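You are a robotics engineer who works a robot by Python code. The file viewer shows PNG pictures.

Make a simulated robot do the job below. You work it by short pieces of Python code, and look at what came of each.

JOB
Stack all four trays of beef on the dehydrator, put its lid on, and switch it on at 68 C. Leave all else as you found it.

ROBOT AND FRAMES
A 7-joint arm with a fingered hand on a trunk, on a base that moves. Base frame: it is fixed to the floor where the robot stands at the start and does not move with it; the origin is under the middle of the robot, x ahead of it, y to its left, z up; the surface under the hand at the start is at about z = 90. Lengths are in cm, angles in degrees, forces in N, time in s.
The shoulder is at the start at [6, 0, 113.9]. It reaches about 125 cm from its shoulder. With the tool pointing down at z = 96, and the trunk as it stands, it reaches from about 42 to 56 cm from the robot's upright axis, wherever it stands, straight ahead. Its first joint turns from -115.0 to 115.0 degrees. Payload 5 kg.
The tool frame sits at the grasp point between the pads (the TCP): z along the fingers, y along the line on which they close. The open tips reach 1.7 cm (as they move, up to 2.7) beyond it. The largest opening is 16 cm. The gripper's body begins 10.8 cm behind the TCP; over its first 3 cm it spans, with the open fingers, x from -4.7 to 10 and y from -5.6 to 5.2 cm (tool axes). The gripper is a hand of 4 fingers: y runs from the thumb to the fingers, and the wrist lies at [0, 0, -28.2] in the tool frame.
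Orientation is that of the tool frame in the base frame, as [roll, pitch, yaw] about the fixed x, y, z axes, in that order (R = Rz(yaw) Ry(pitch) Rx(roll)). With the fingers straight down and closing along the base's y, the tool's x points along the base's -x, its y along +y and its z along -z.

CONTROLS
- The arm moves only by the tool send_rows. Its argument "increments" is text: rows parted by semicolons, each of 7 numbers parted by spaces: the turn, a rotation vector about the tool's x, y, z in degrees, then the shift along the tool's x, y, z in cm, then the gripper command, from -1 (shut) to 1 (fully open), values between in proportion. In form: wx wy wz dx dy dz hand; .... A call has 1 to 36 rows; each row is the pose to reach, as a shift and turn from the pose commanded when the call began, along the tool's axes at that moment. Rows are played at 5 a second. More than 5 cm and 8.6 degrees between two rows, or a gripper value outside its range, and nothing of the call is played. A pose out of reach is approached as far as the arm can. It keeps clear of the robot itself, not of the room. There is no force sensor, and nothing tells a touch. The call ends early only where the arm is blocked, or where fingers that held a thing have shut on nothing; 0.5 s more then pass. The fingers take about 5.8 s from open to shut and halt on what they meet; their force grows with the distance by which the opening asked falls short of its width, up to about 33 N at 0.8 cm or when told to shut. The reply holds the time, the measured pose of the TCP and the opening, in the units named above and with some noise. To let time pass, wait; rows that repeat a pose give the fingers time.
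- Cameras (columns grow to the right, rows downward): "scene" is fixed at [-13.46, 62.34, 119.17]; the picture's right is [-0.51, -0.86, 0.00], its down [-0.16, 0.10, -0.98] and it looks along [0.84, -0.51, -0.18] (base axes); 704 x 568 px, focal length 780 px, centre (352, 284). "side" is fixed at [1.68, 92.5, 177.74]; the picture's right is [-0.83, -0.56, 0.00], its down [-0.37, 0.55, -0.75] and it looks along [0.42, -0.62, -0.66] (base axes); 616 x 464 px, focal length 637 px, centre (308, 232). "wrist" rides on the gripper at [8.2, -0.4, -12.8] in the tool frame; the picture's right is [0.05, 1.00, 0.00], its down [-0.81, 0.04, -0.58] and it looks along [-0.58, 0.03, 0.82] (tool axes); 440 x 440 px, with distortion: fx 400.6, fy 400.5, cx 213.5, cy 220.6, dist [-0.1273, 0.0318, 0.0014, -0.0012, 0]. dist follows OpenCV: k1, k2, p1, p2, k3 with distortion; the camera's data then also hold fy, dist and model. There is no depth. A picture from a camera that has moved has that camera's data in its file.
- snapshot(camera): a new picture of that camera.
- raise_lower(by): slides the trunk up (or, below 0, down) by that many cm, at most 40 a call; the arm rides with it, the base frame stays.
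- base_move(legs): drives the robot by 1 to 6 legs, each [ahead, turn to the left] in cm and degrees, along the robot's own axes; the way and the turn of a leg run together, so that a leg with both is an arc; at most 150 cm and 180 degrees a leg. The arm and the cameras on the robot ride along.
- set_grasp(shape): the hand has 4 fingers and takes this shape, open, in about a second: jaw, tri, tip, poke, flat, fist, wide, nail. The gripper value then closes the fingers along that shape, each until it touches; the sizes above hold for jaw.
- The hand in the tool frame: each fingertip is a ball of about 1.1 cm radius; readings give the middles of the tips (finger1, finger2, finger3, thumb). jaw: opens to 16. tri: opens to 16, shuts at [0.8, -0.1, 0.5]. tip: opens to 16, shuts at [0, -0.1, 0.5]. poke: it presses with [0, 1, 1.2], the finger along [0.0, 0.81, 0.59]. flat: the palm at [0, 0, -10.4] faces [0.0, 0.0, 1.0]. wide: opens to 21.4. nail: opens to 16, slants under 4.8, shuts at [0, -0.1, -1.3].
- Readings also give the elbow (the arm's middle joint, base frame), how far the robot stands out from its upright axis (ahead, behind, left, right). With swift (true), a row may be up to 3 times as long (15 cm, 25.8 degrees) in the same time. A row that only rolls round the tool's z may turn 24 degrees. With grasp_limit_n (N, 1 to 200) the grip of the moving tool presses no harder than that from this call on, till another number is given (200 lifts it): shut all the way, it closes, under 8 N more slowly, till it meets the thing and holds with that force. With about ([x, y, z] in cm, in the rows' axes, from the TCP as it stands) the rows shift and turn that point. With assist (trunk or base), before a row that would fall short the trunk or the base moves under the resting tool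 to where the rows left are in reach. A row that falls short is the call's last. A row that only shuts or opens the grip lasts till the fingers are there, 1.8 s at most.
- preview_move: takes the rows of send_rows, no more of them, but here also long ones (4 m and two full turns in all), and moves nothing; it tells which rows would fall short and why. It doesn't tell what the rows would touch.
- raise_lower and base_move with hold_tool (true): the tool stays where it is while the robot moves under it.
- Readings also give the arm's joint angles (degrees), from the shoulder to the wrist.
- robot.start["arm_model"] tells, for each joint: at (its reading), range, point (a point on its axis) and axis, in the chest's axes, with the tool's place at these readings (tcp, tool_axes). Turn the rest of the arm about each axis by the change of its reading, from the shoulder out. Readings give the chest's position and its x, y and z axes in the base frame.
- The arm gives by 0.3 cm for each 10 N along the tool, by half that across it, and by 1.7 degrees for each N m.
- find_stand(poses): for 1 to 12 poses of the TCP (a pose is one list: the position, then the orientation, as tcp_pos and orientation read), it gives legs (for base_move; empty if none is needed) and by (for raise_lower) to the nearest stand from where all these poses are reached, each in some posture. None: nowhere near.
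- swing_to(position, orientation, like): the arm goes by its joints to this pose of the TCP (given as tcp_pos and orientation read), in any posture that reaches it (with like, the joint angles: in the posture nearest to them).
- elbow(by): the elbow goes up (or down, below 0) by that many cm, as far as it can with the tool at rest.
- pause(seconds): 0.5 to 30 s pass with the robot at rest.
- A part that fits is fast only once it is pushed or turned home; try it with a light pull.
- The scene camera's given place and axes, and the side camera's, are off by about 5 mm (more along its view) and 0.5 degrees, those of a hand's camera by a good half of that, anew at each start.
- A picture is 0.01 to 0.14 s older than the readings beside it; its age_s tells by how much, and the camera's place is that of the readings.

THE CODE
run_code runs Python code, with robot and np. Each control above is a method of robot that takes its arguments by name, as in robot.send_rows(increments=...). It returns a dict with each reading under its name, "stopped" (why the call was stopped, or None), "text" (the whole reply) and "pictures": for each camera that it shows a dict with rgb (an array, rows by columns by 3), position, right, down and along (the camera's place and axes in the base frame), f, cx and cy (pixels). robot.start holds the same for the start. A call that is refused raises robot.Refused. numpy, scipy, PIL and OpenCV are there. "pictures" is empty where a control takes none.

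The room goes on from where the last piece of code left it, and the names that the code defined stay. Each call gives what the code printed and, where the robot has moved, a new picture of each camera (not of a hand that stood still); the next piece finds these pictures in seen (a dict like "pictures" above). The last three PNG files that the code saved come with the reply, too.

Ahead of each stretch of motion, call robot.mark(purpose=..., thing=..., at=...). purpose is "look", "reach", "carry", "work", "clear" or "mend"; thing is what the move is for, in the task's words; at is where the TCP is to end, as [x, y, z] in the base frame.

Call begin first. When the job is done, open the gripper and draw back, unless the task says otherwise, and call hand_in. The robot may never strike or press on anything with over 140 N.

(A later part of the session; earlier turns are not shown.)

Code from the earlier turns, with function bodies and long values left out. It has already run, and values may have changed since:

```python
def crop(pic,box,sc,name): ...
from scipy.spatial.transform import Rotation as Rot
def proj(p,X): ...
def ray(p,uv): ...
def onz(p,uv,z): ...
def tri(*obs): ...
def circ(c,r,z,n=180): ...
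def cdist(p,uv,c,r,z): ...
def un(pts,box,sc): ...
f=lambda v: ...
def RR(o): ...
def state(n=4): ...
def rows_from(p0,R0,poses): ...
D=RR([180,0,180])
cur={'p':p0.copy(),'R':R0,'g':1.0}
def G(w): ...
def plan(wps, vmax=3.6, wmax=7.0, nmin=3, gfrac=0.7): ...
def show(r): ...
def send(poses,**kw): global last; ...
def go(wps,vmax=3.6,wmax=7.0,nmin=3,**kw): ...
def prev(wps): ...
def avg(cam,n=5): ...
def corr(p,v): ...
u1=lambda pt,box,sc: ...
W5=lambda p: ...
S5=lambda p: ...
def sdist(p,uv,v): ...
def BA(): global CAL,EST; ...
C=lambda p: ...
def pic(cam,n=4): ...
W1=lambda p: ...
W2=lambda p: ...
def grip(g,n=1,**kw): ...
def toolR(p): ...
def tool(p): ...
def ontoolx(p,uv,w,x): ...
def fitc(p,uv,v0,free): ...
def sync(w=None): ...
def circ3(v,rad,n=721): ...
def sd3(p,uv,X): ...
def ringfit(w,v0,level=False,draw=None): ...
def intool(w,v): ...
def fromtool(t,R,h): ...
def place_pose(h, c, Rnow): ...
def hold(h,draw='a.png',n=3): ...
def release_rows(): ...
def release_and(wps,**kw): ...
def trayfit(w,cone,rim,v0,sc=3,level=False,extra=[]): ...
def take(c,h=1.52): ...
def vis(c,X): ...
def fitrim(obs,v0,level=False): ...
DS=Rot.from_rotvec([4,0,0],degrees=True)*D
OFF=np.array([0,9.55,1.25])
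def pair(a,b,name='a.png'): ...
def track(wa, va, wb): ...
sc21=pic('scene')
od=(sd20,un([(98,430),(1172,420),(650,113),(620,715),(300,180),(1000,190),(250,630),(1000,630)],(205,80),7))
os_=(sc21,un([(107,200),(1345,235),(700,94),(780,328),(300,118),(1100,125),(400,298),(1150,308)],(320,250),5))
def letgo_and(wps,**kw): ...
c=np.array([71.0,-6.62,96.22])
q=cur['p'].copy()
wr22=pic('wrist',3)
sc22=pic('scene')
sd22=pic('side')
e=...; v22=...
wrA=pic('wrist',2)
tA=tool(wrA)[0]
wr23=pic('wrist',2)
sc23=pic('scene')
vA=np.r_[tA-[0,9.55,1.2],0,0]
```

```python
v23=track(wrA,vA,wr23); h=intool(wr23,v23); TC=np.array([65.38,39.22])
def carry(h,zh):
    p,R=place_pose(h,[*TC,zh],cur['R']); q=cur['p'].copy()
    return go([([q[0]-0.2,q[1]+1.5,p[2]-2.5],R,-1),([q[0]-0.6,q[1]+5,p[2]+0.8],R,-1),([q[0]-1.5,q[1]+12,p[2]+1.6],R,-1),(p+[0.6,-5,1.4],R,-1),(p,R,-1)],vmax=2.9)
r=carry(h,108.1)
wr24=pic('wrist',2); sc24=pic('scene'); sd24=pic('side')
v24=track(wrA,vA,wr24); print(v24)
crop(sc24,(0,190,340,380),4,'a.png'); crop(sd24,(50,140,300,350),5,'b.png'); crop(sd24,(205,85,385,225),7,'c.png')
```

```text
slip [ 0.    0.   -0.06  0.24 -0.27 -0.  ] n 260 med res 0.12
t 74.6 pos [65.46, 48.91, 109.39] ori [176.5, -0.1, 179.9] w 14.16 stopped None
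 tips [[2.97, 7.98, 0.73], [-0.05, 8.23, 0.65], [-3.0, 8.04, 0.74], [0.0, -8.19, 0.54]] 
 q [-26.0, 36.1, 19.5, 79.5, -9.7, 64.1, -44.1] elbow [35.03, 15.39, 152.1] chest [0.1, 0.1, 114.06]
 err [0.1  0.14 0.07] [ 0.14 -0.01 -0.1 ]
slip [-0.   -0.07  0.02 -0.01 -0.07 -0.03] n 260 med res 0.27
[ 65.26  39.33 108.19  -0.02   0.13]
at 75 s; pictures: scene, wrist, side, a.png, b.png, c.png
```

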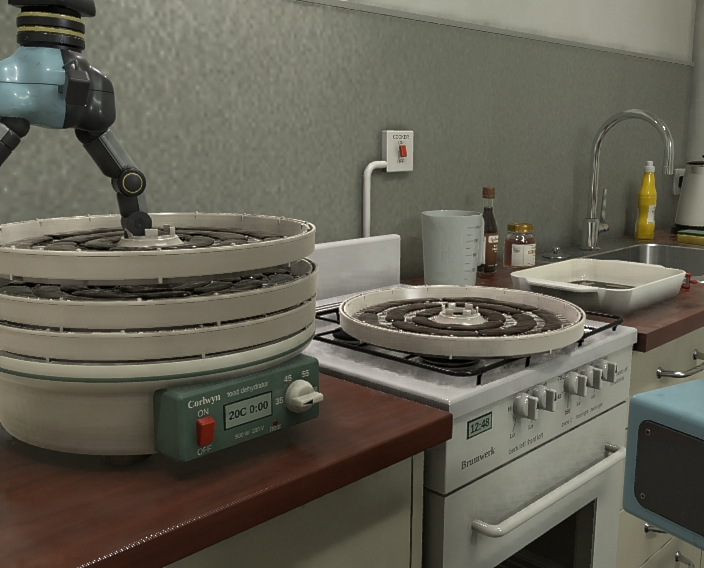

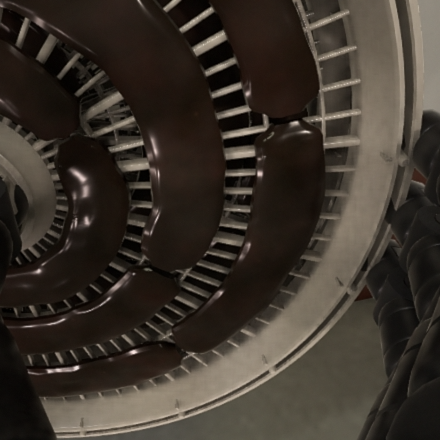

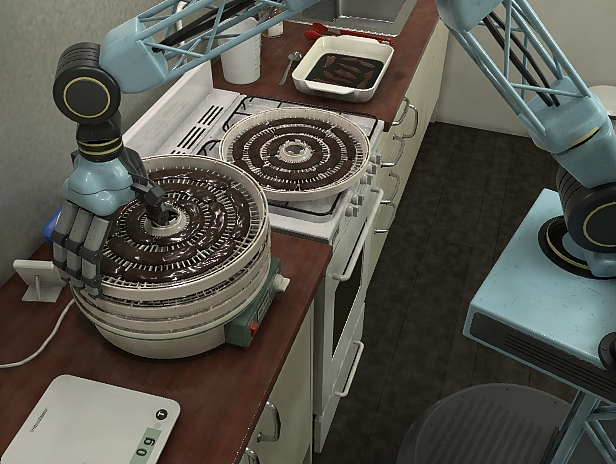

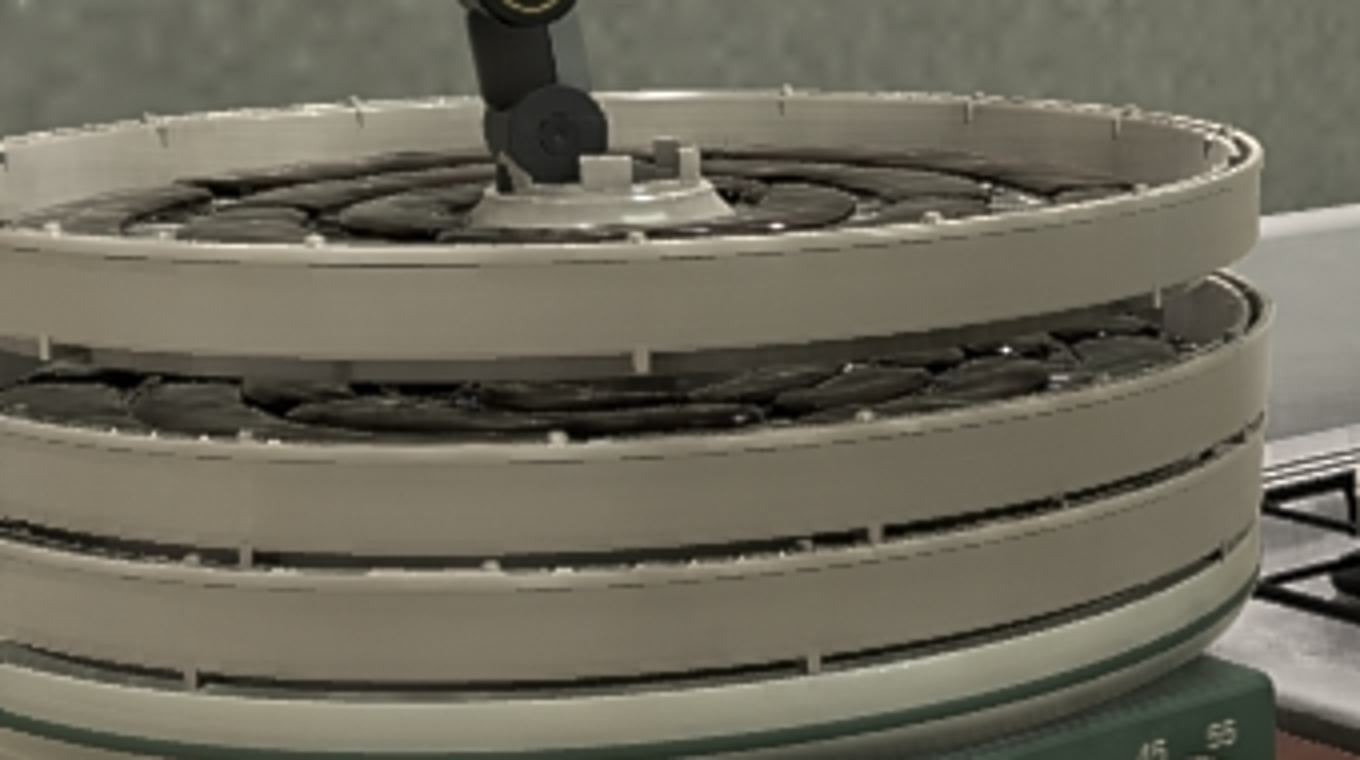

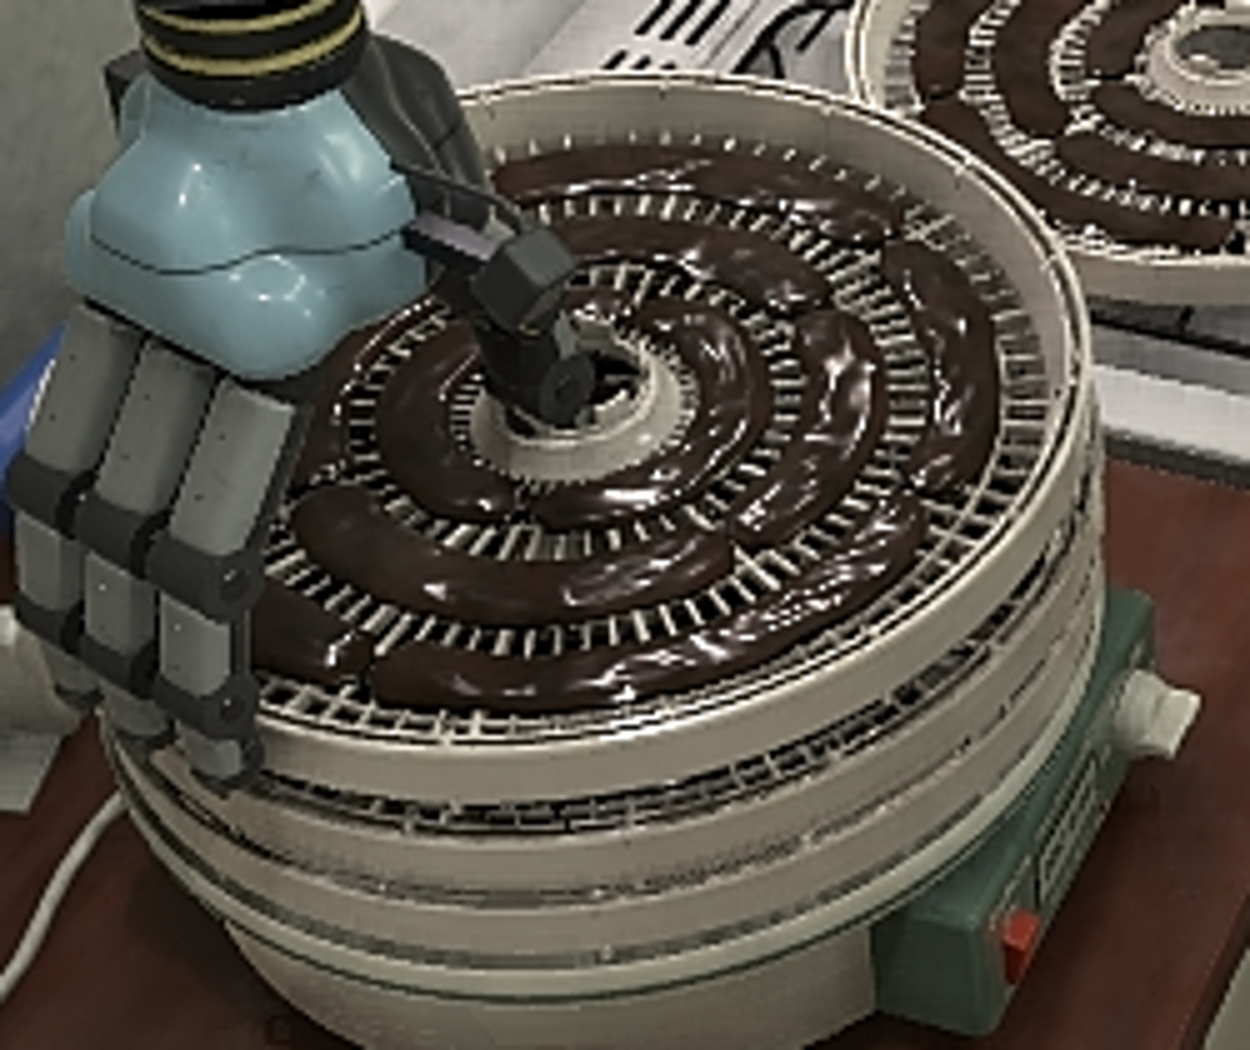

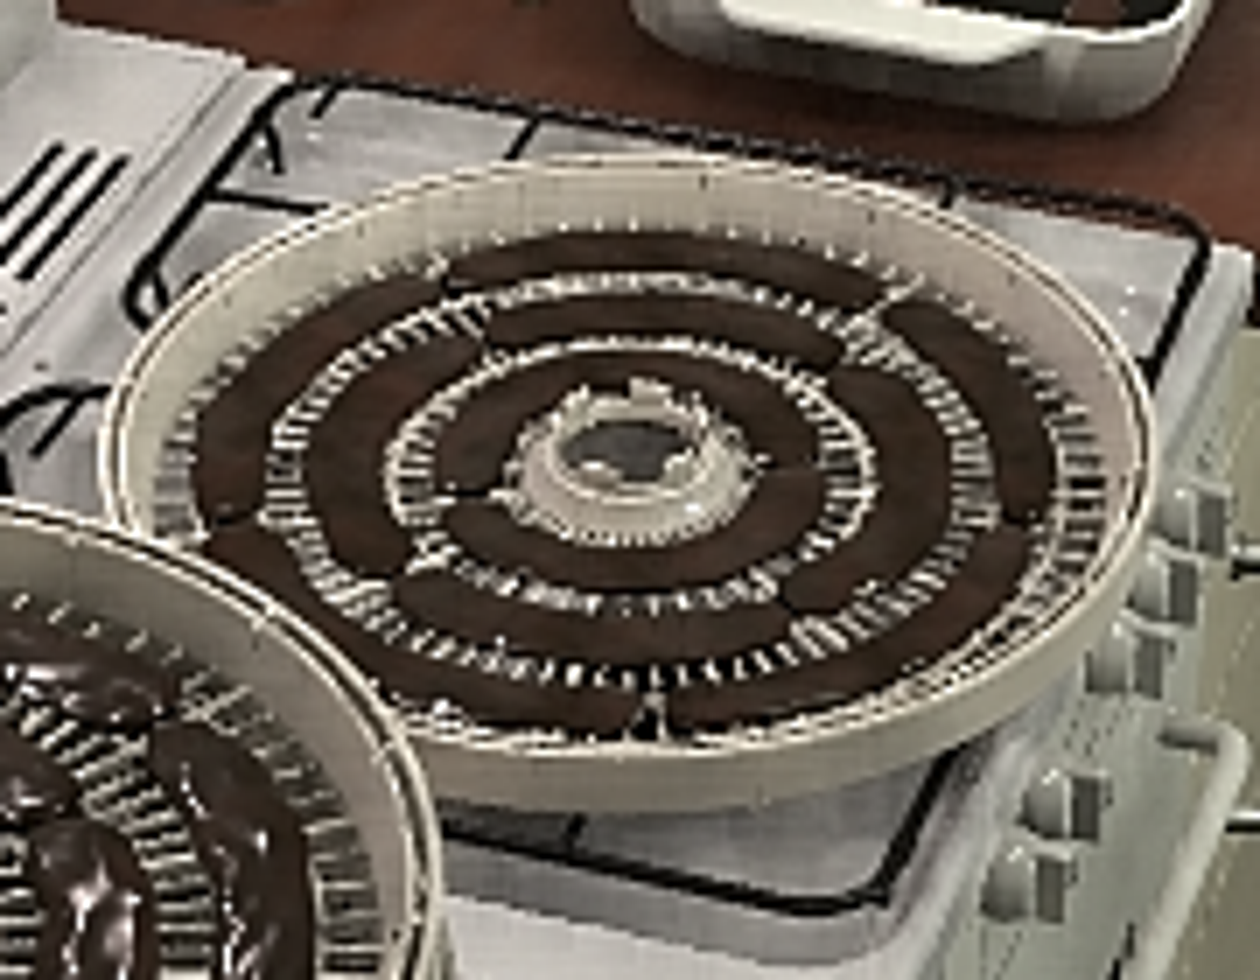

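```python
vf,e=fitrim([(sc24,un([(1265,158),(400,251),(800,234),(1100,203),(0,230),(700,91),(200,113),(1050,101)],(0,190),4)),(sd24,un([(1093,370),(480,758),(260,724),(900,118),(900,643),(1040,235),(650,70),(470,88),(700,735),(1040,510)],(50,140),5))],[65,39,110,0,0]); print(vf,e)
print(fitc(sd24,un([(98,465),(1160,460),(640,153),(620,757),(300,218),(1000,237),(1000,665)],(205,85),7),[71,-6.5,17.05,95.58],[0,1]))
d=np.clip(TC-vf[:2],-0.3,0.3)
r=go([(cur['p']+[*d,-1.55],cur['R'],-1)],vmax=0.8)
wr25=pic('wrist',2); sc25=pic('scene'); print(track(wrA,vA,wr25))
crop(sc25,(0,190,340,380),4,'a.png')
```

```text
[ 65.21  39.38 110.03  -0.01   0.14] 0.8235924955239029
(array([71.09, -6.25, 17.05, 95.58]), np.float64(0.17377804314747017))
t 75.8 pos [65.46, 48.59, 107.92] ori [176.5, -0.1, 179.9] w 14.16 stopped None
 tips [[2.97, 7.98, 0.73], [-0.05, 8.23, 0.65], [-3.0, 8.04, 0.74], [0.0, -8.19, 0.54]] 
 q [-25.8, 36.6, 19.4, 80.5, -9.8, 62.5, -44.2] elbow [34.81, 15.71, 151.71] chest [0.08, 0.1, 114.06]
 err [-0.07 -0.03  0.15] [ 0.14 -0.01 -0.1 ]
slip [-0.   -0.06  0.02 -0.02 -0.23 -0.05] n 260 med res 0.25
[ 65.53  38.89 106.84  -0.1    0.02]
at 76 s; pictures: scene, wrist, side, a.png
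```

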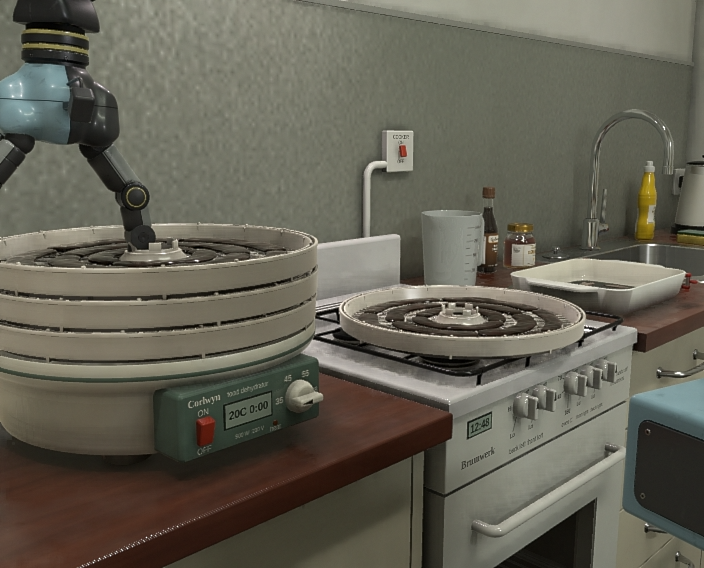

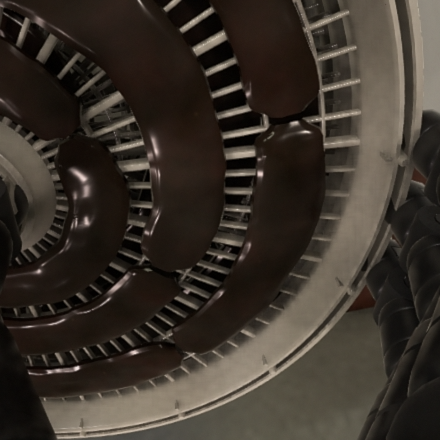

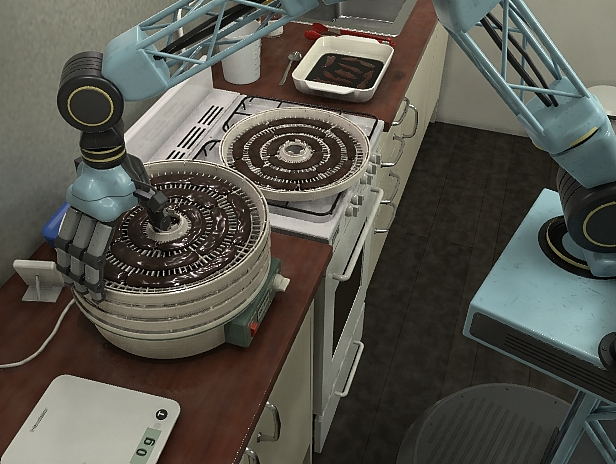

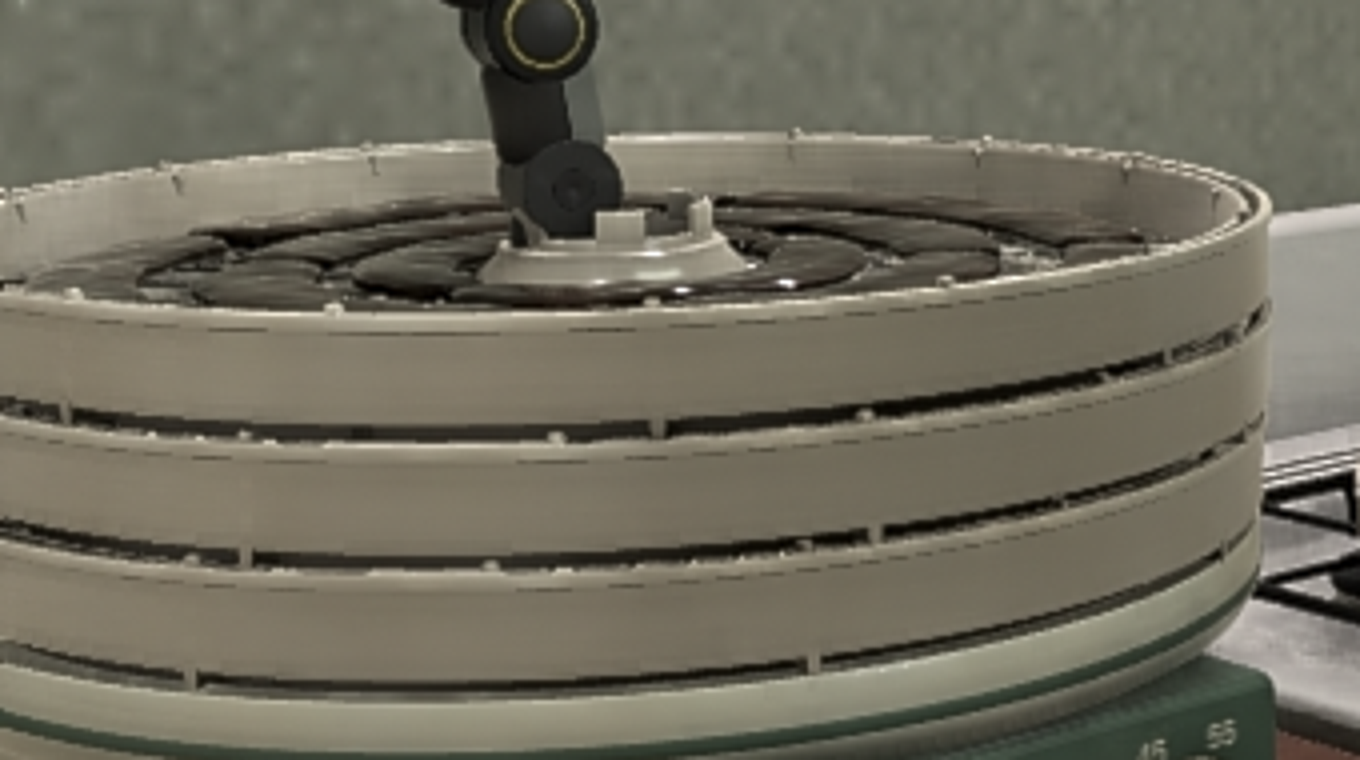

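```python
def ease_open():
    p,R=cur['p'].copy(),cur['R']
    return send([(p+[0,0.08,0],R,G(13.8)),(p+[0,0.15,0],R,G(14.3)),(p+[0,0.2,0],R,G(14.8)),(p+[0,0.2,0],R,G(15.3)),(p+[0,0.2,0],R,G(15.7))])
c=np.array([71.15,-6.3,93.52]); q=cur['p'].copy()
robot.mark(purpose='clear',thing='third tray of beef',at=list(q+[0,0.2,5]))
r=ease_open(); q=cur['p'].copy()
assert r['grip_width']>15.2
robot.mark(purpose='reach',thing='fourth tray of beef',at=list(c+OFF))
r=go([(q+[0,0,4.2],cur['R'],G(15.7)),(q+[0.5,-5,6.3],DS,1),([70.2,10,113],DS,1),(c+OFF+[0,0.3,11],DS,1),(c+OFF+[0,0,4.2],DS,1)],vmax=4.0)
wr26=pic('wrist',3); sc26=pic('scene'); sd26=pic('side')
crop(wr26,(0,0,440,440),3,'a.png'); crop(sc26,(0,190,340,380),4,'b.png'); crop(sd26,(50,140,300,350),5,'c.png')
```

```text
t 77.9 pos [65.5, 48.76, 107.7] ori [176.5, -0.1, 179.9] w 15.77 stopped None
 tips [[2.96, 8.92, 0.67], [0.0, 8.87, 0.75], [-3.03, 8.92, 0.58], [-0.03, -9.15, 0.36]] 
 q [-25.9, 36.8, 19.4, 80.3, -9.9, 62.5, -44.1] elbow [34.93, 15.76, 151.57] chest [0.08, 0.09, 114.06]
 err [-0.03 -0.06 -0.07] [ 0.14 -0.01 -0.1 ]
t 82.5 pos [71.12, 3.14, 99.18] ori [176.0, 0.0, 180.0] w 15.96 stopped None
 tips [[3.04, 9.05, 0.59], [0.06, 9.07, 0.65], [-2.95, 9.05, 0.63], [-0.01, -9.3, 0.41]] 
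 q [9.2, 30.1, 13.3, 103.2, -3.6, 47.1, -85.2] elbow [34.3, -3.78, 155.13] chest [0.08, 0.07, 114.03]
 err [-0.03 -0.11  0.21] [ 0. -0. -0.]
at 83 s; pictures: scene, wrist, side, a.png, b.png, c.png
```

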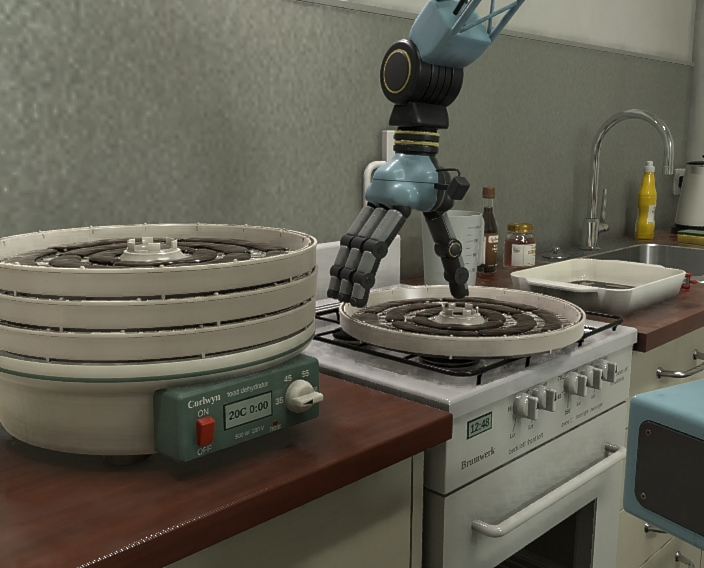

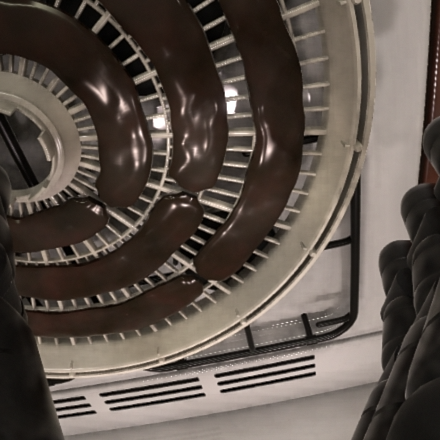

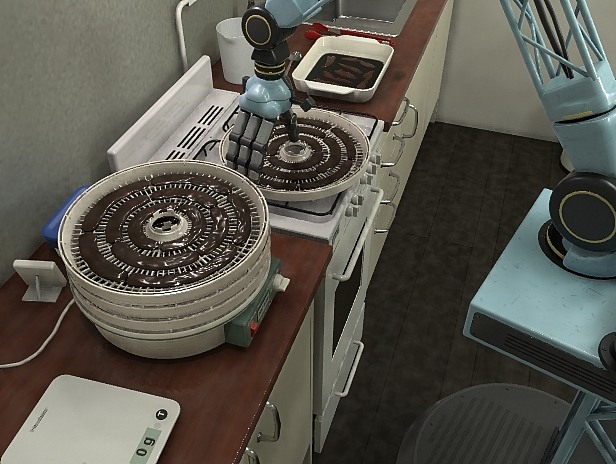

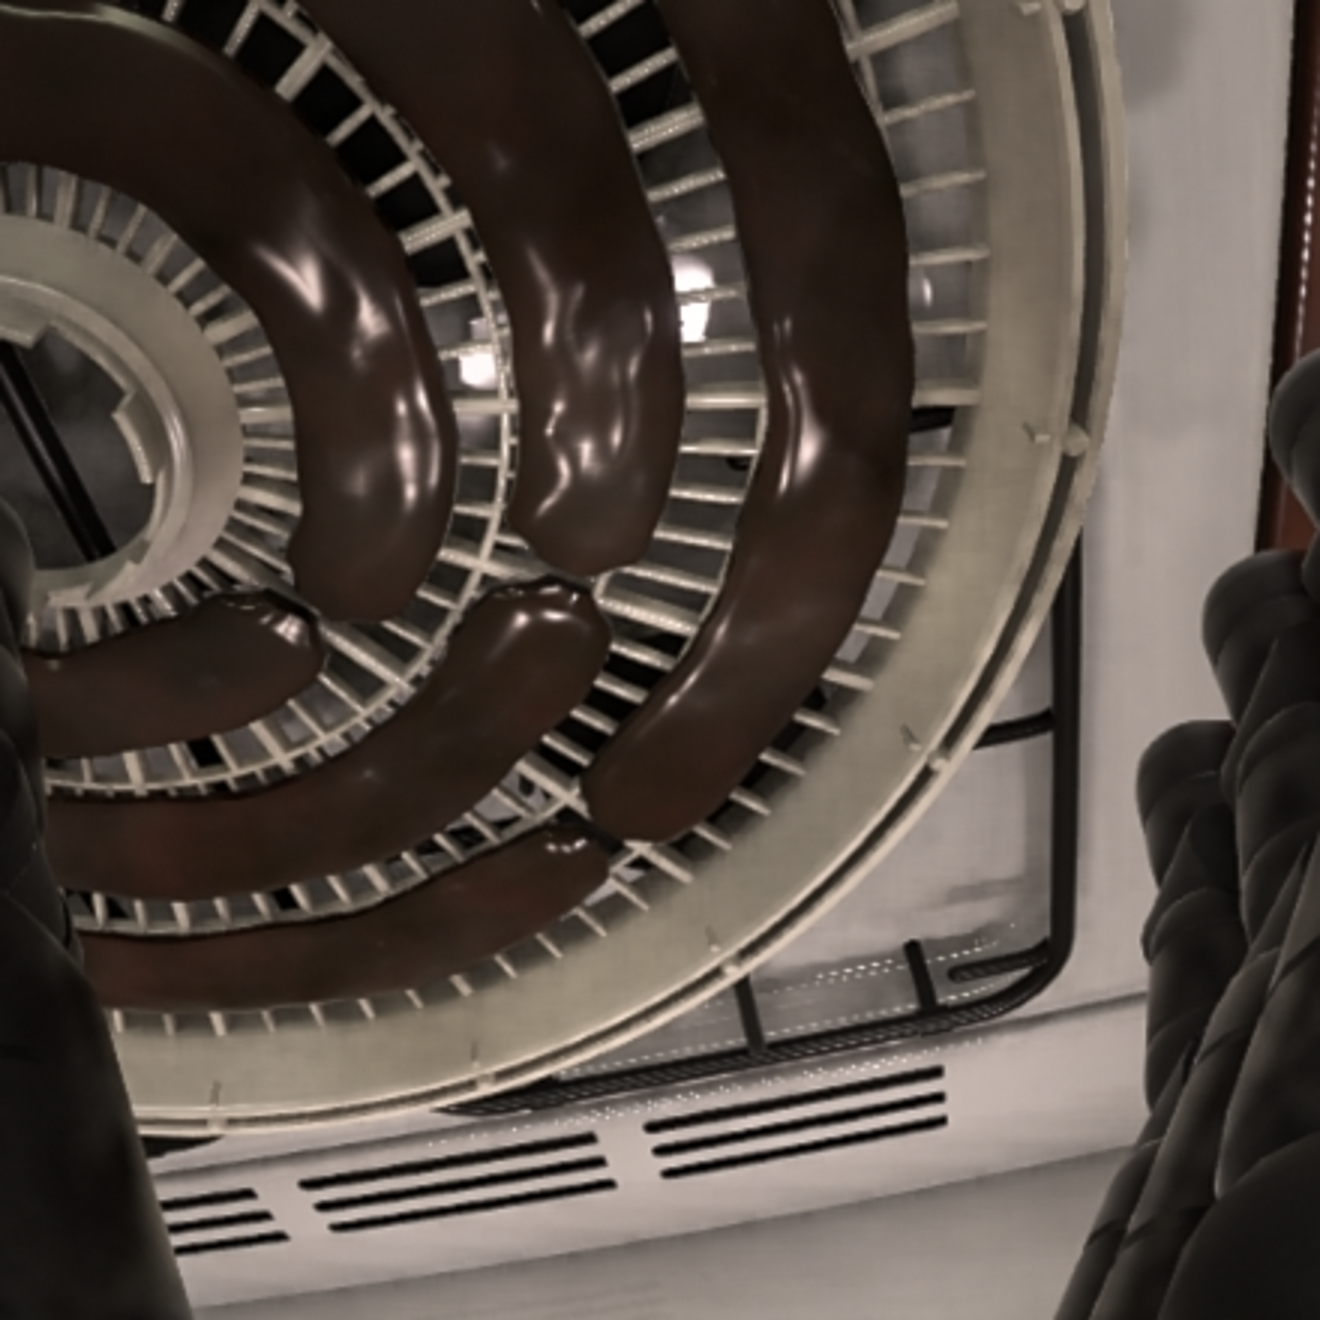

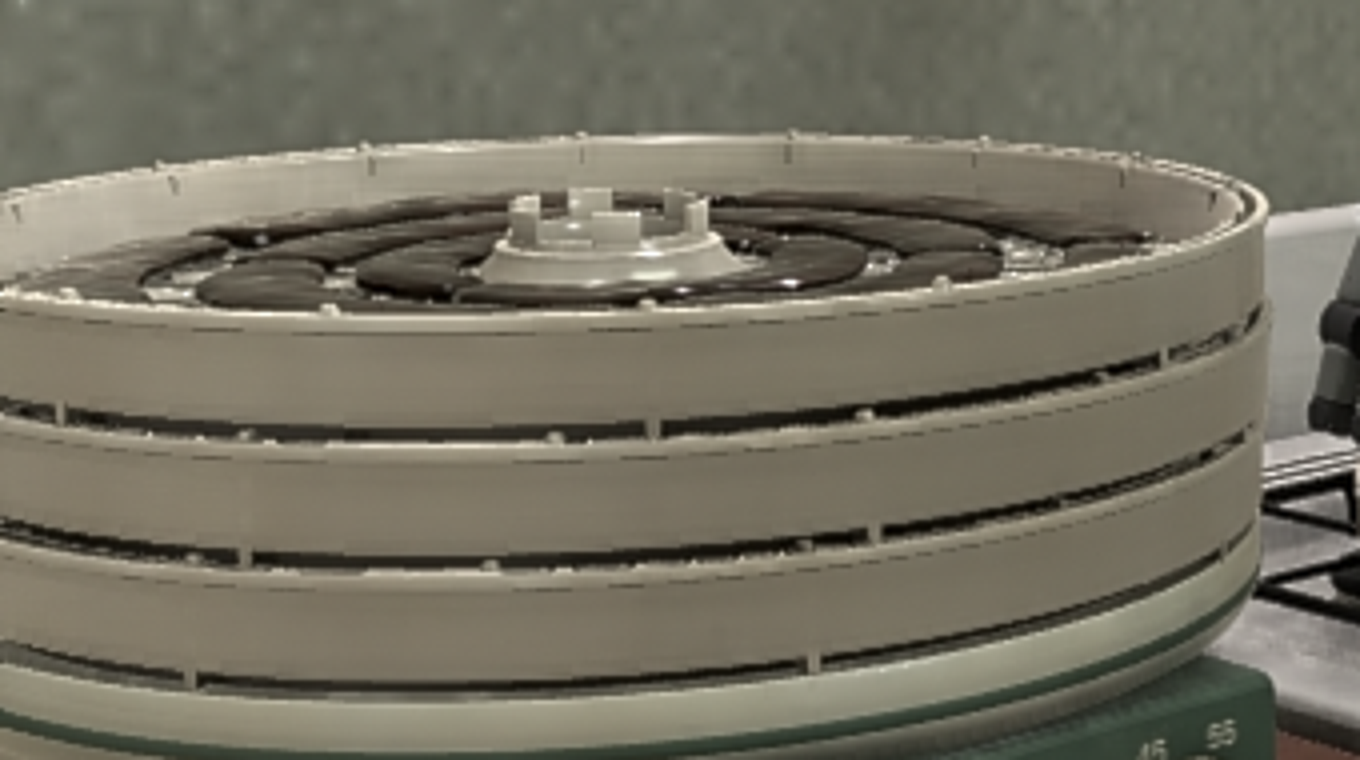

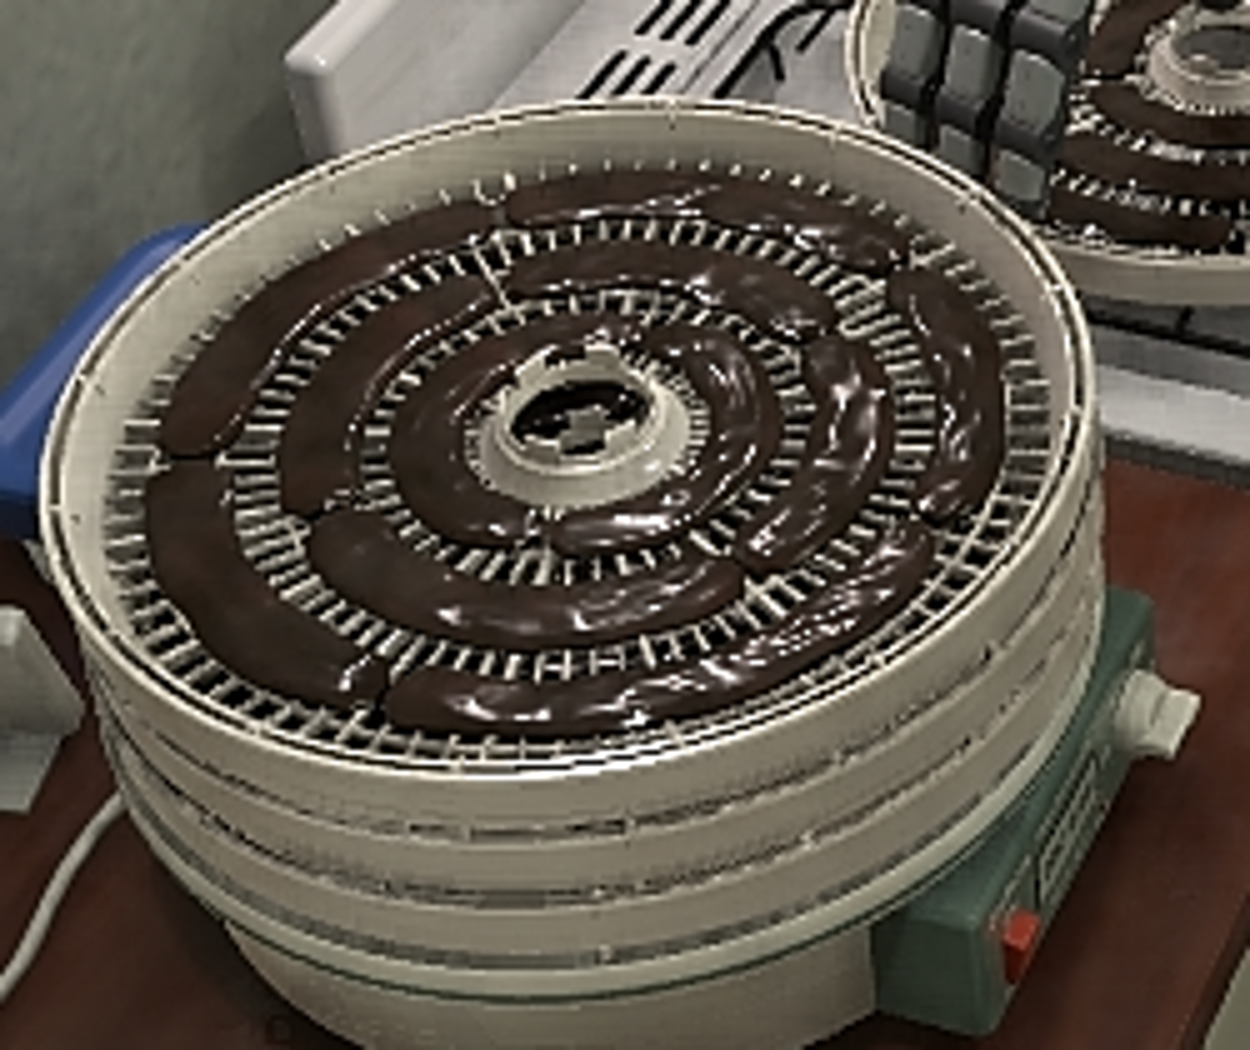

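```python
v26,e=trayfit(wr26,[(10,213),(130,258),(215,355),(243,450),(215,548),(140,598),(50,610)],[(1129,200),(1112,420),(1058,600),(960,755),(820,920),(640,1041),(400,1117),(140,1136)],[71,-6.6,93.55,0,0],level=True); t=tool(wr26)[0]; print(v26,e,t)
v3s=fitrim([(sc26,un([(1270,210),(400,319),(800,303),(1100,265),(0,294),(700,133),(200,163),(1050,146)],(0,190),4)),(sd26,un([(1099,390),(40,500),(500,782),(260,738),(900,143),(900,668),(1040,248),(650,98),(300,170),(130,300),(100,640)],(50,140),5))],[65,39,108.6,0,0]); print(v3s)
DS4=Rot.from_rotvec([2.5,0,0],degrees=True)*D
c=np.r_[0.5*(v26[:2]-t[:2]+cur['p'][:2])+0.5*v26[:2],93.5]; print(c)
assert np.linalg.norm(c[:2]-[71.1,-6.3])<0.5
r=go([(c+[0,9.58,1.52],DS4,1)],vmax=1.7)
r=grip(-1,2)
wrA=pic('wrist',2); tA=tool(wrA)[0]
robot.mark(purpose='carry',thing='fourth tray of beef',at=[65.4,48.8,110.9])
r=go([(cur['p']+[0,0,2.5],DS4,-1)],vmax=0.9)
wr27=pic('wrist',2); sc27=pic('scene')
pair(wrA,wr27); crop(sc27,(270,190,610,400),4,'b.png')
vA=np.r_[tA-[0,9.58,1.5],0,0]; v27=track(wrA,vA,wr27); print(v27)
```

```text
[71.13 -6.27 93.56  0.    0.  ] 1.0111930601722254 [71.18  3.2  99.06]
(array([ 65.55,  38.97, 108.59,  -0.09,   0.05]), np.float64(0.6290377910076638))
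[71.11 -6.24 93.5 ]
t 84.2 pos [71.15, 3.33, 95.04] ori [177.5, -0.1, 179.9] w 15.96 stopped None
 tips [[3.04, 9.05, 0.59], [0.06, 9.07, 0.65], [-2.95, 9.05, 0.63], [-0.01, -9.3, 0.41]] 
 q [7.3, 33.0, 12.0, 104.2, -5.7, 43.5, -83.0] elbow [36.81, -3.05, 153.77] chest [0.08, 0.07, 114.03]
 err [ 0.04 -0.01  0.02] [ 0.   0.1 -0.1]
t 85.8 pos [71.17, 3.36, 95.03] ori [177.6, 0.0, -180.0] w 14.1 stopped None
 tips [[2.93, 7.95, 0.57], [-0.03, 8.22, 0.66], [-3.02, 7.88, 0.7], [-0.01, -8.22, 0.44]] 
 q [7.2, 32.9, 11.9, 104.2, -5.9, 43.5, -82.9] elbow [36.81, -3.05, 153.77] chest [0.08, 0.08, 114.03]
 err [0.06 0.02 0.01] [-0.1 -0.   0. ]
t 87.5 pos [71.25, 3.37, 97.45] ori [177.1, -0.2, 179.9] w 14.05 stopped None
 tips [[2.93, 7.95, 0.57], [0.04, 8.1, 0.59], [-3.02, 7.88, 0.7], [-0.01, -8.22, 0.44]] 
 q [7.9, 31.2, 12.6, 103.5, -5.1, 45.9, -83.5] elbow [35.21, -3.19, 154.64] chest [0.11, 0.08, 114.03]
 err [ 0.14  0.03 -0.07] [ 0.4  0.2 -0.1]
slip [-0.01  0.   -0.04  0.24  0.24  0.01] n 242 med res 0.18
[71.12 -6.2  96.01  0.74  0.31]
at 87 s; pictures: scene, wrist, side, a.png, b.png
```

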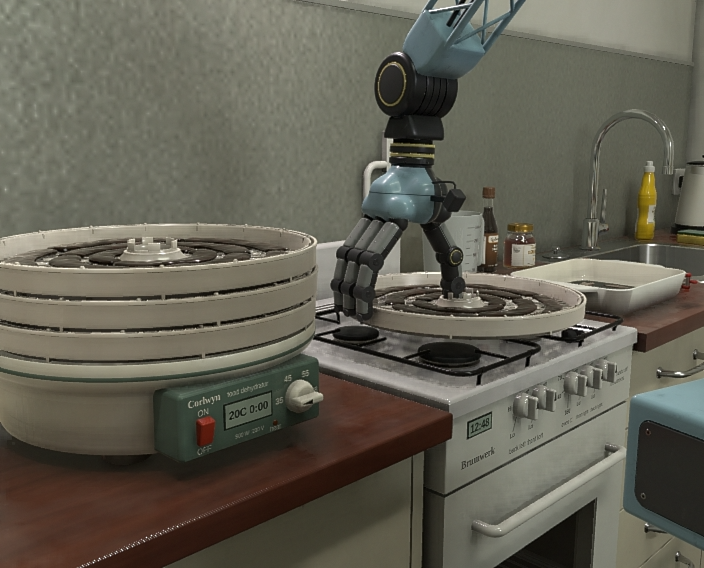

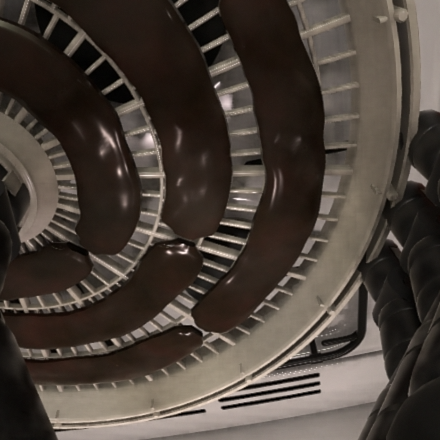

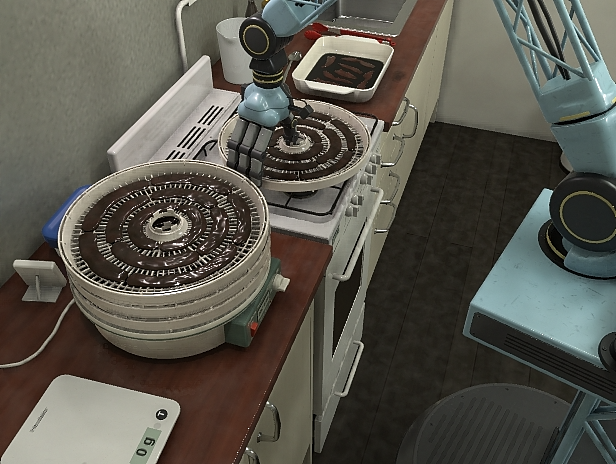

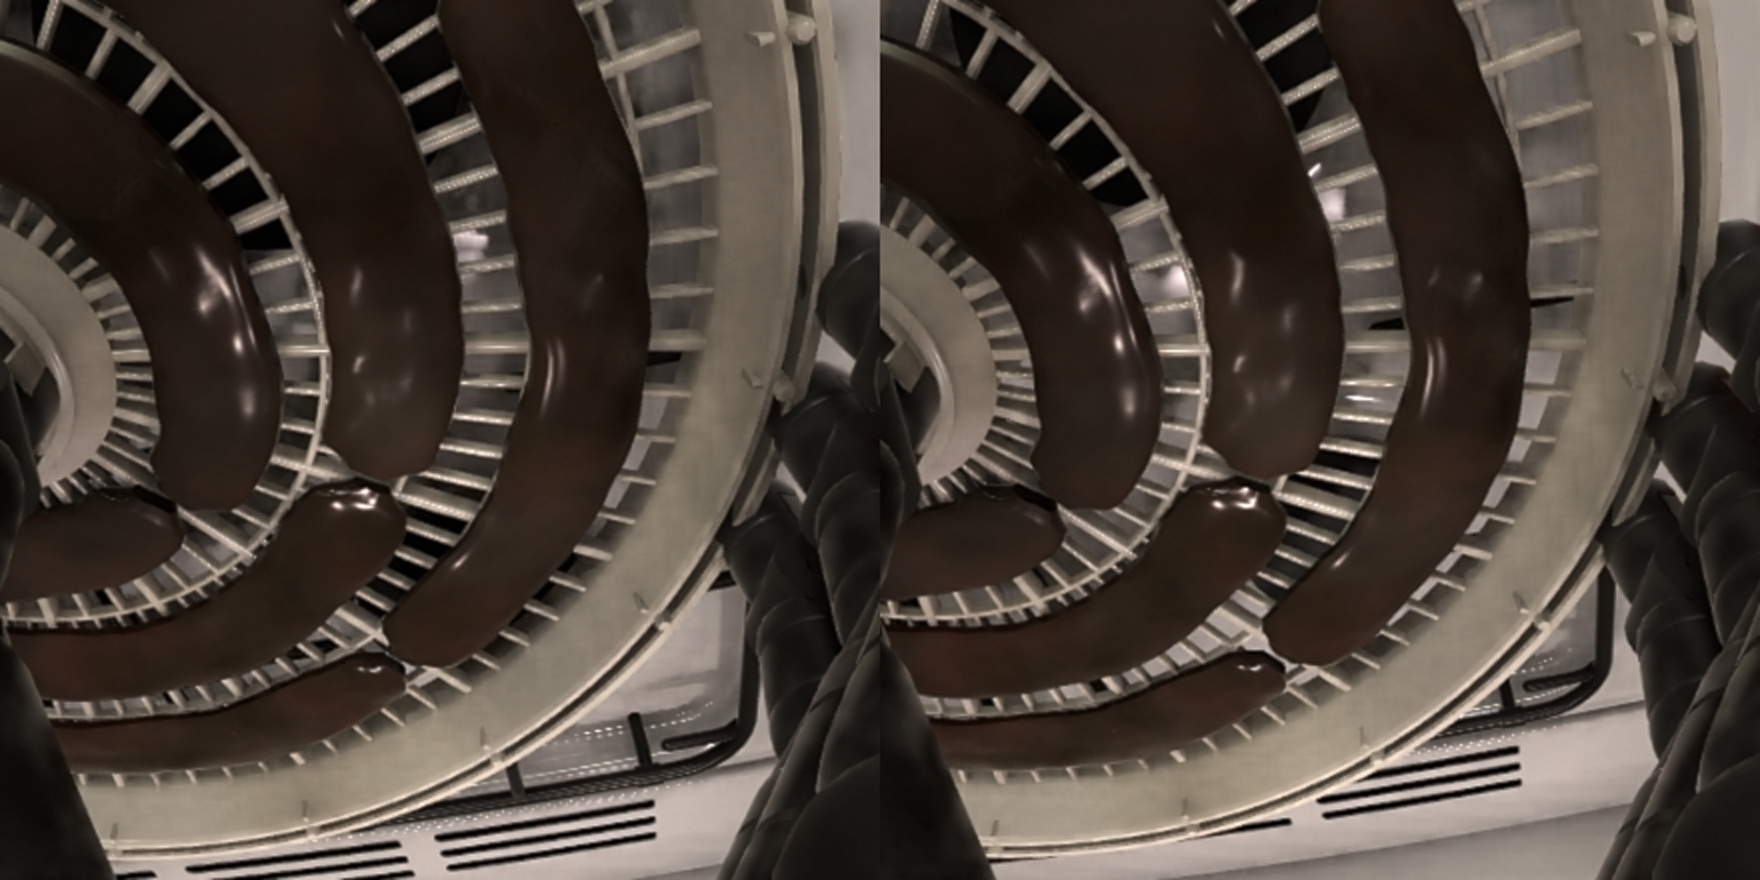

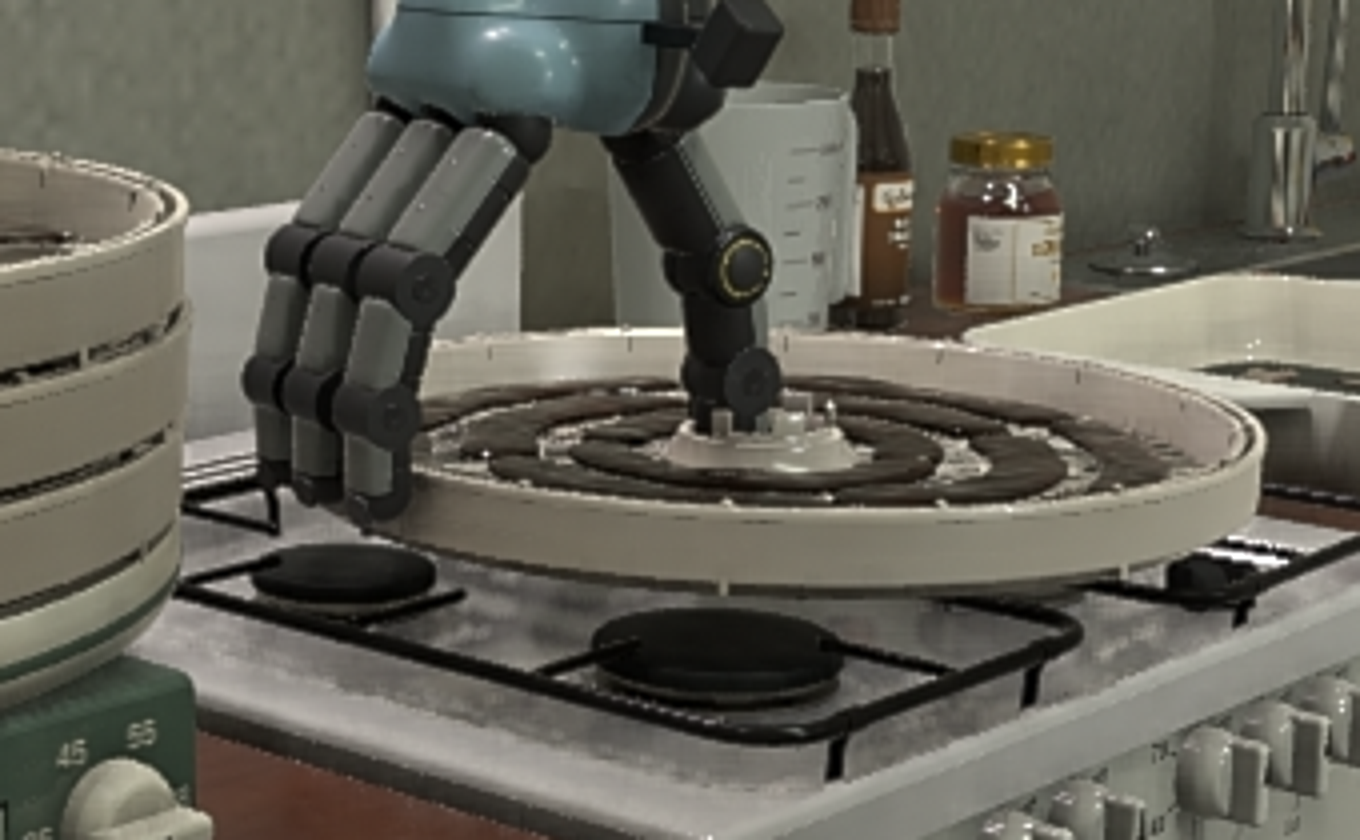

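```python
h=intool(wr27,v27); TC=np.array([65.45,39.25])
r=carry(h,110.8)
wr28=pic('wrist',2); sc28=pic('scene'); sd28=pic('side')
v28=track(wrA,vA,wr28); print(v28)
crop(sc28,(0,170,340,360),4,'a.png'); crop(sd28,(40,120,300,340),5,'b.png')
```

```text
t 92.8 pos [65.45, 48.88, 112.31] ori [177.8, 0.2, 179.9] w 14.06 stopped None
 tips [[2.93, 7.95, 0.57], [0.04, 8.1, 0.59], [-3.02, 7.88, 0.7], [-0.01, -8.22, 0.44]] 
 q [-26.7, 35.3, 19.6, 76.8, -10.5, 68.1, -43.4] elbow [34.27, 15.8, 152.32] chest [0.08, 0.1, 114.03]
 err [0.01 0.04 0.01] [ 0.08 -0.02 -0.1 ]
slip [-0.02 -0.01 -0.04  0.21  0.08 -0.05] n 242 med res 0.29
[ 65.43  39.32 110.76   0.01  -0.15]
at 93 s; pictures: scene, wrist, side, a.png, b.png
```

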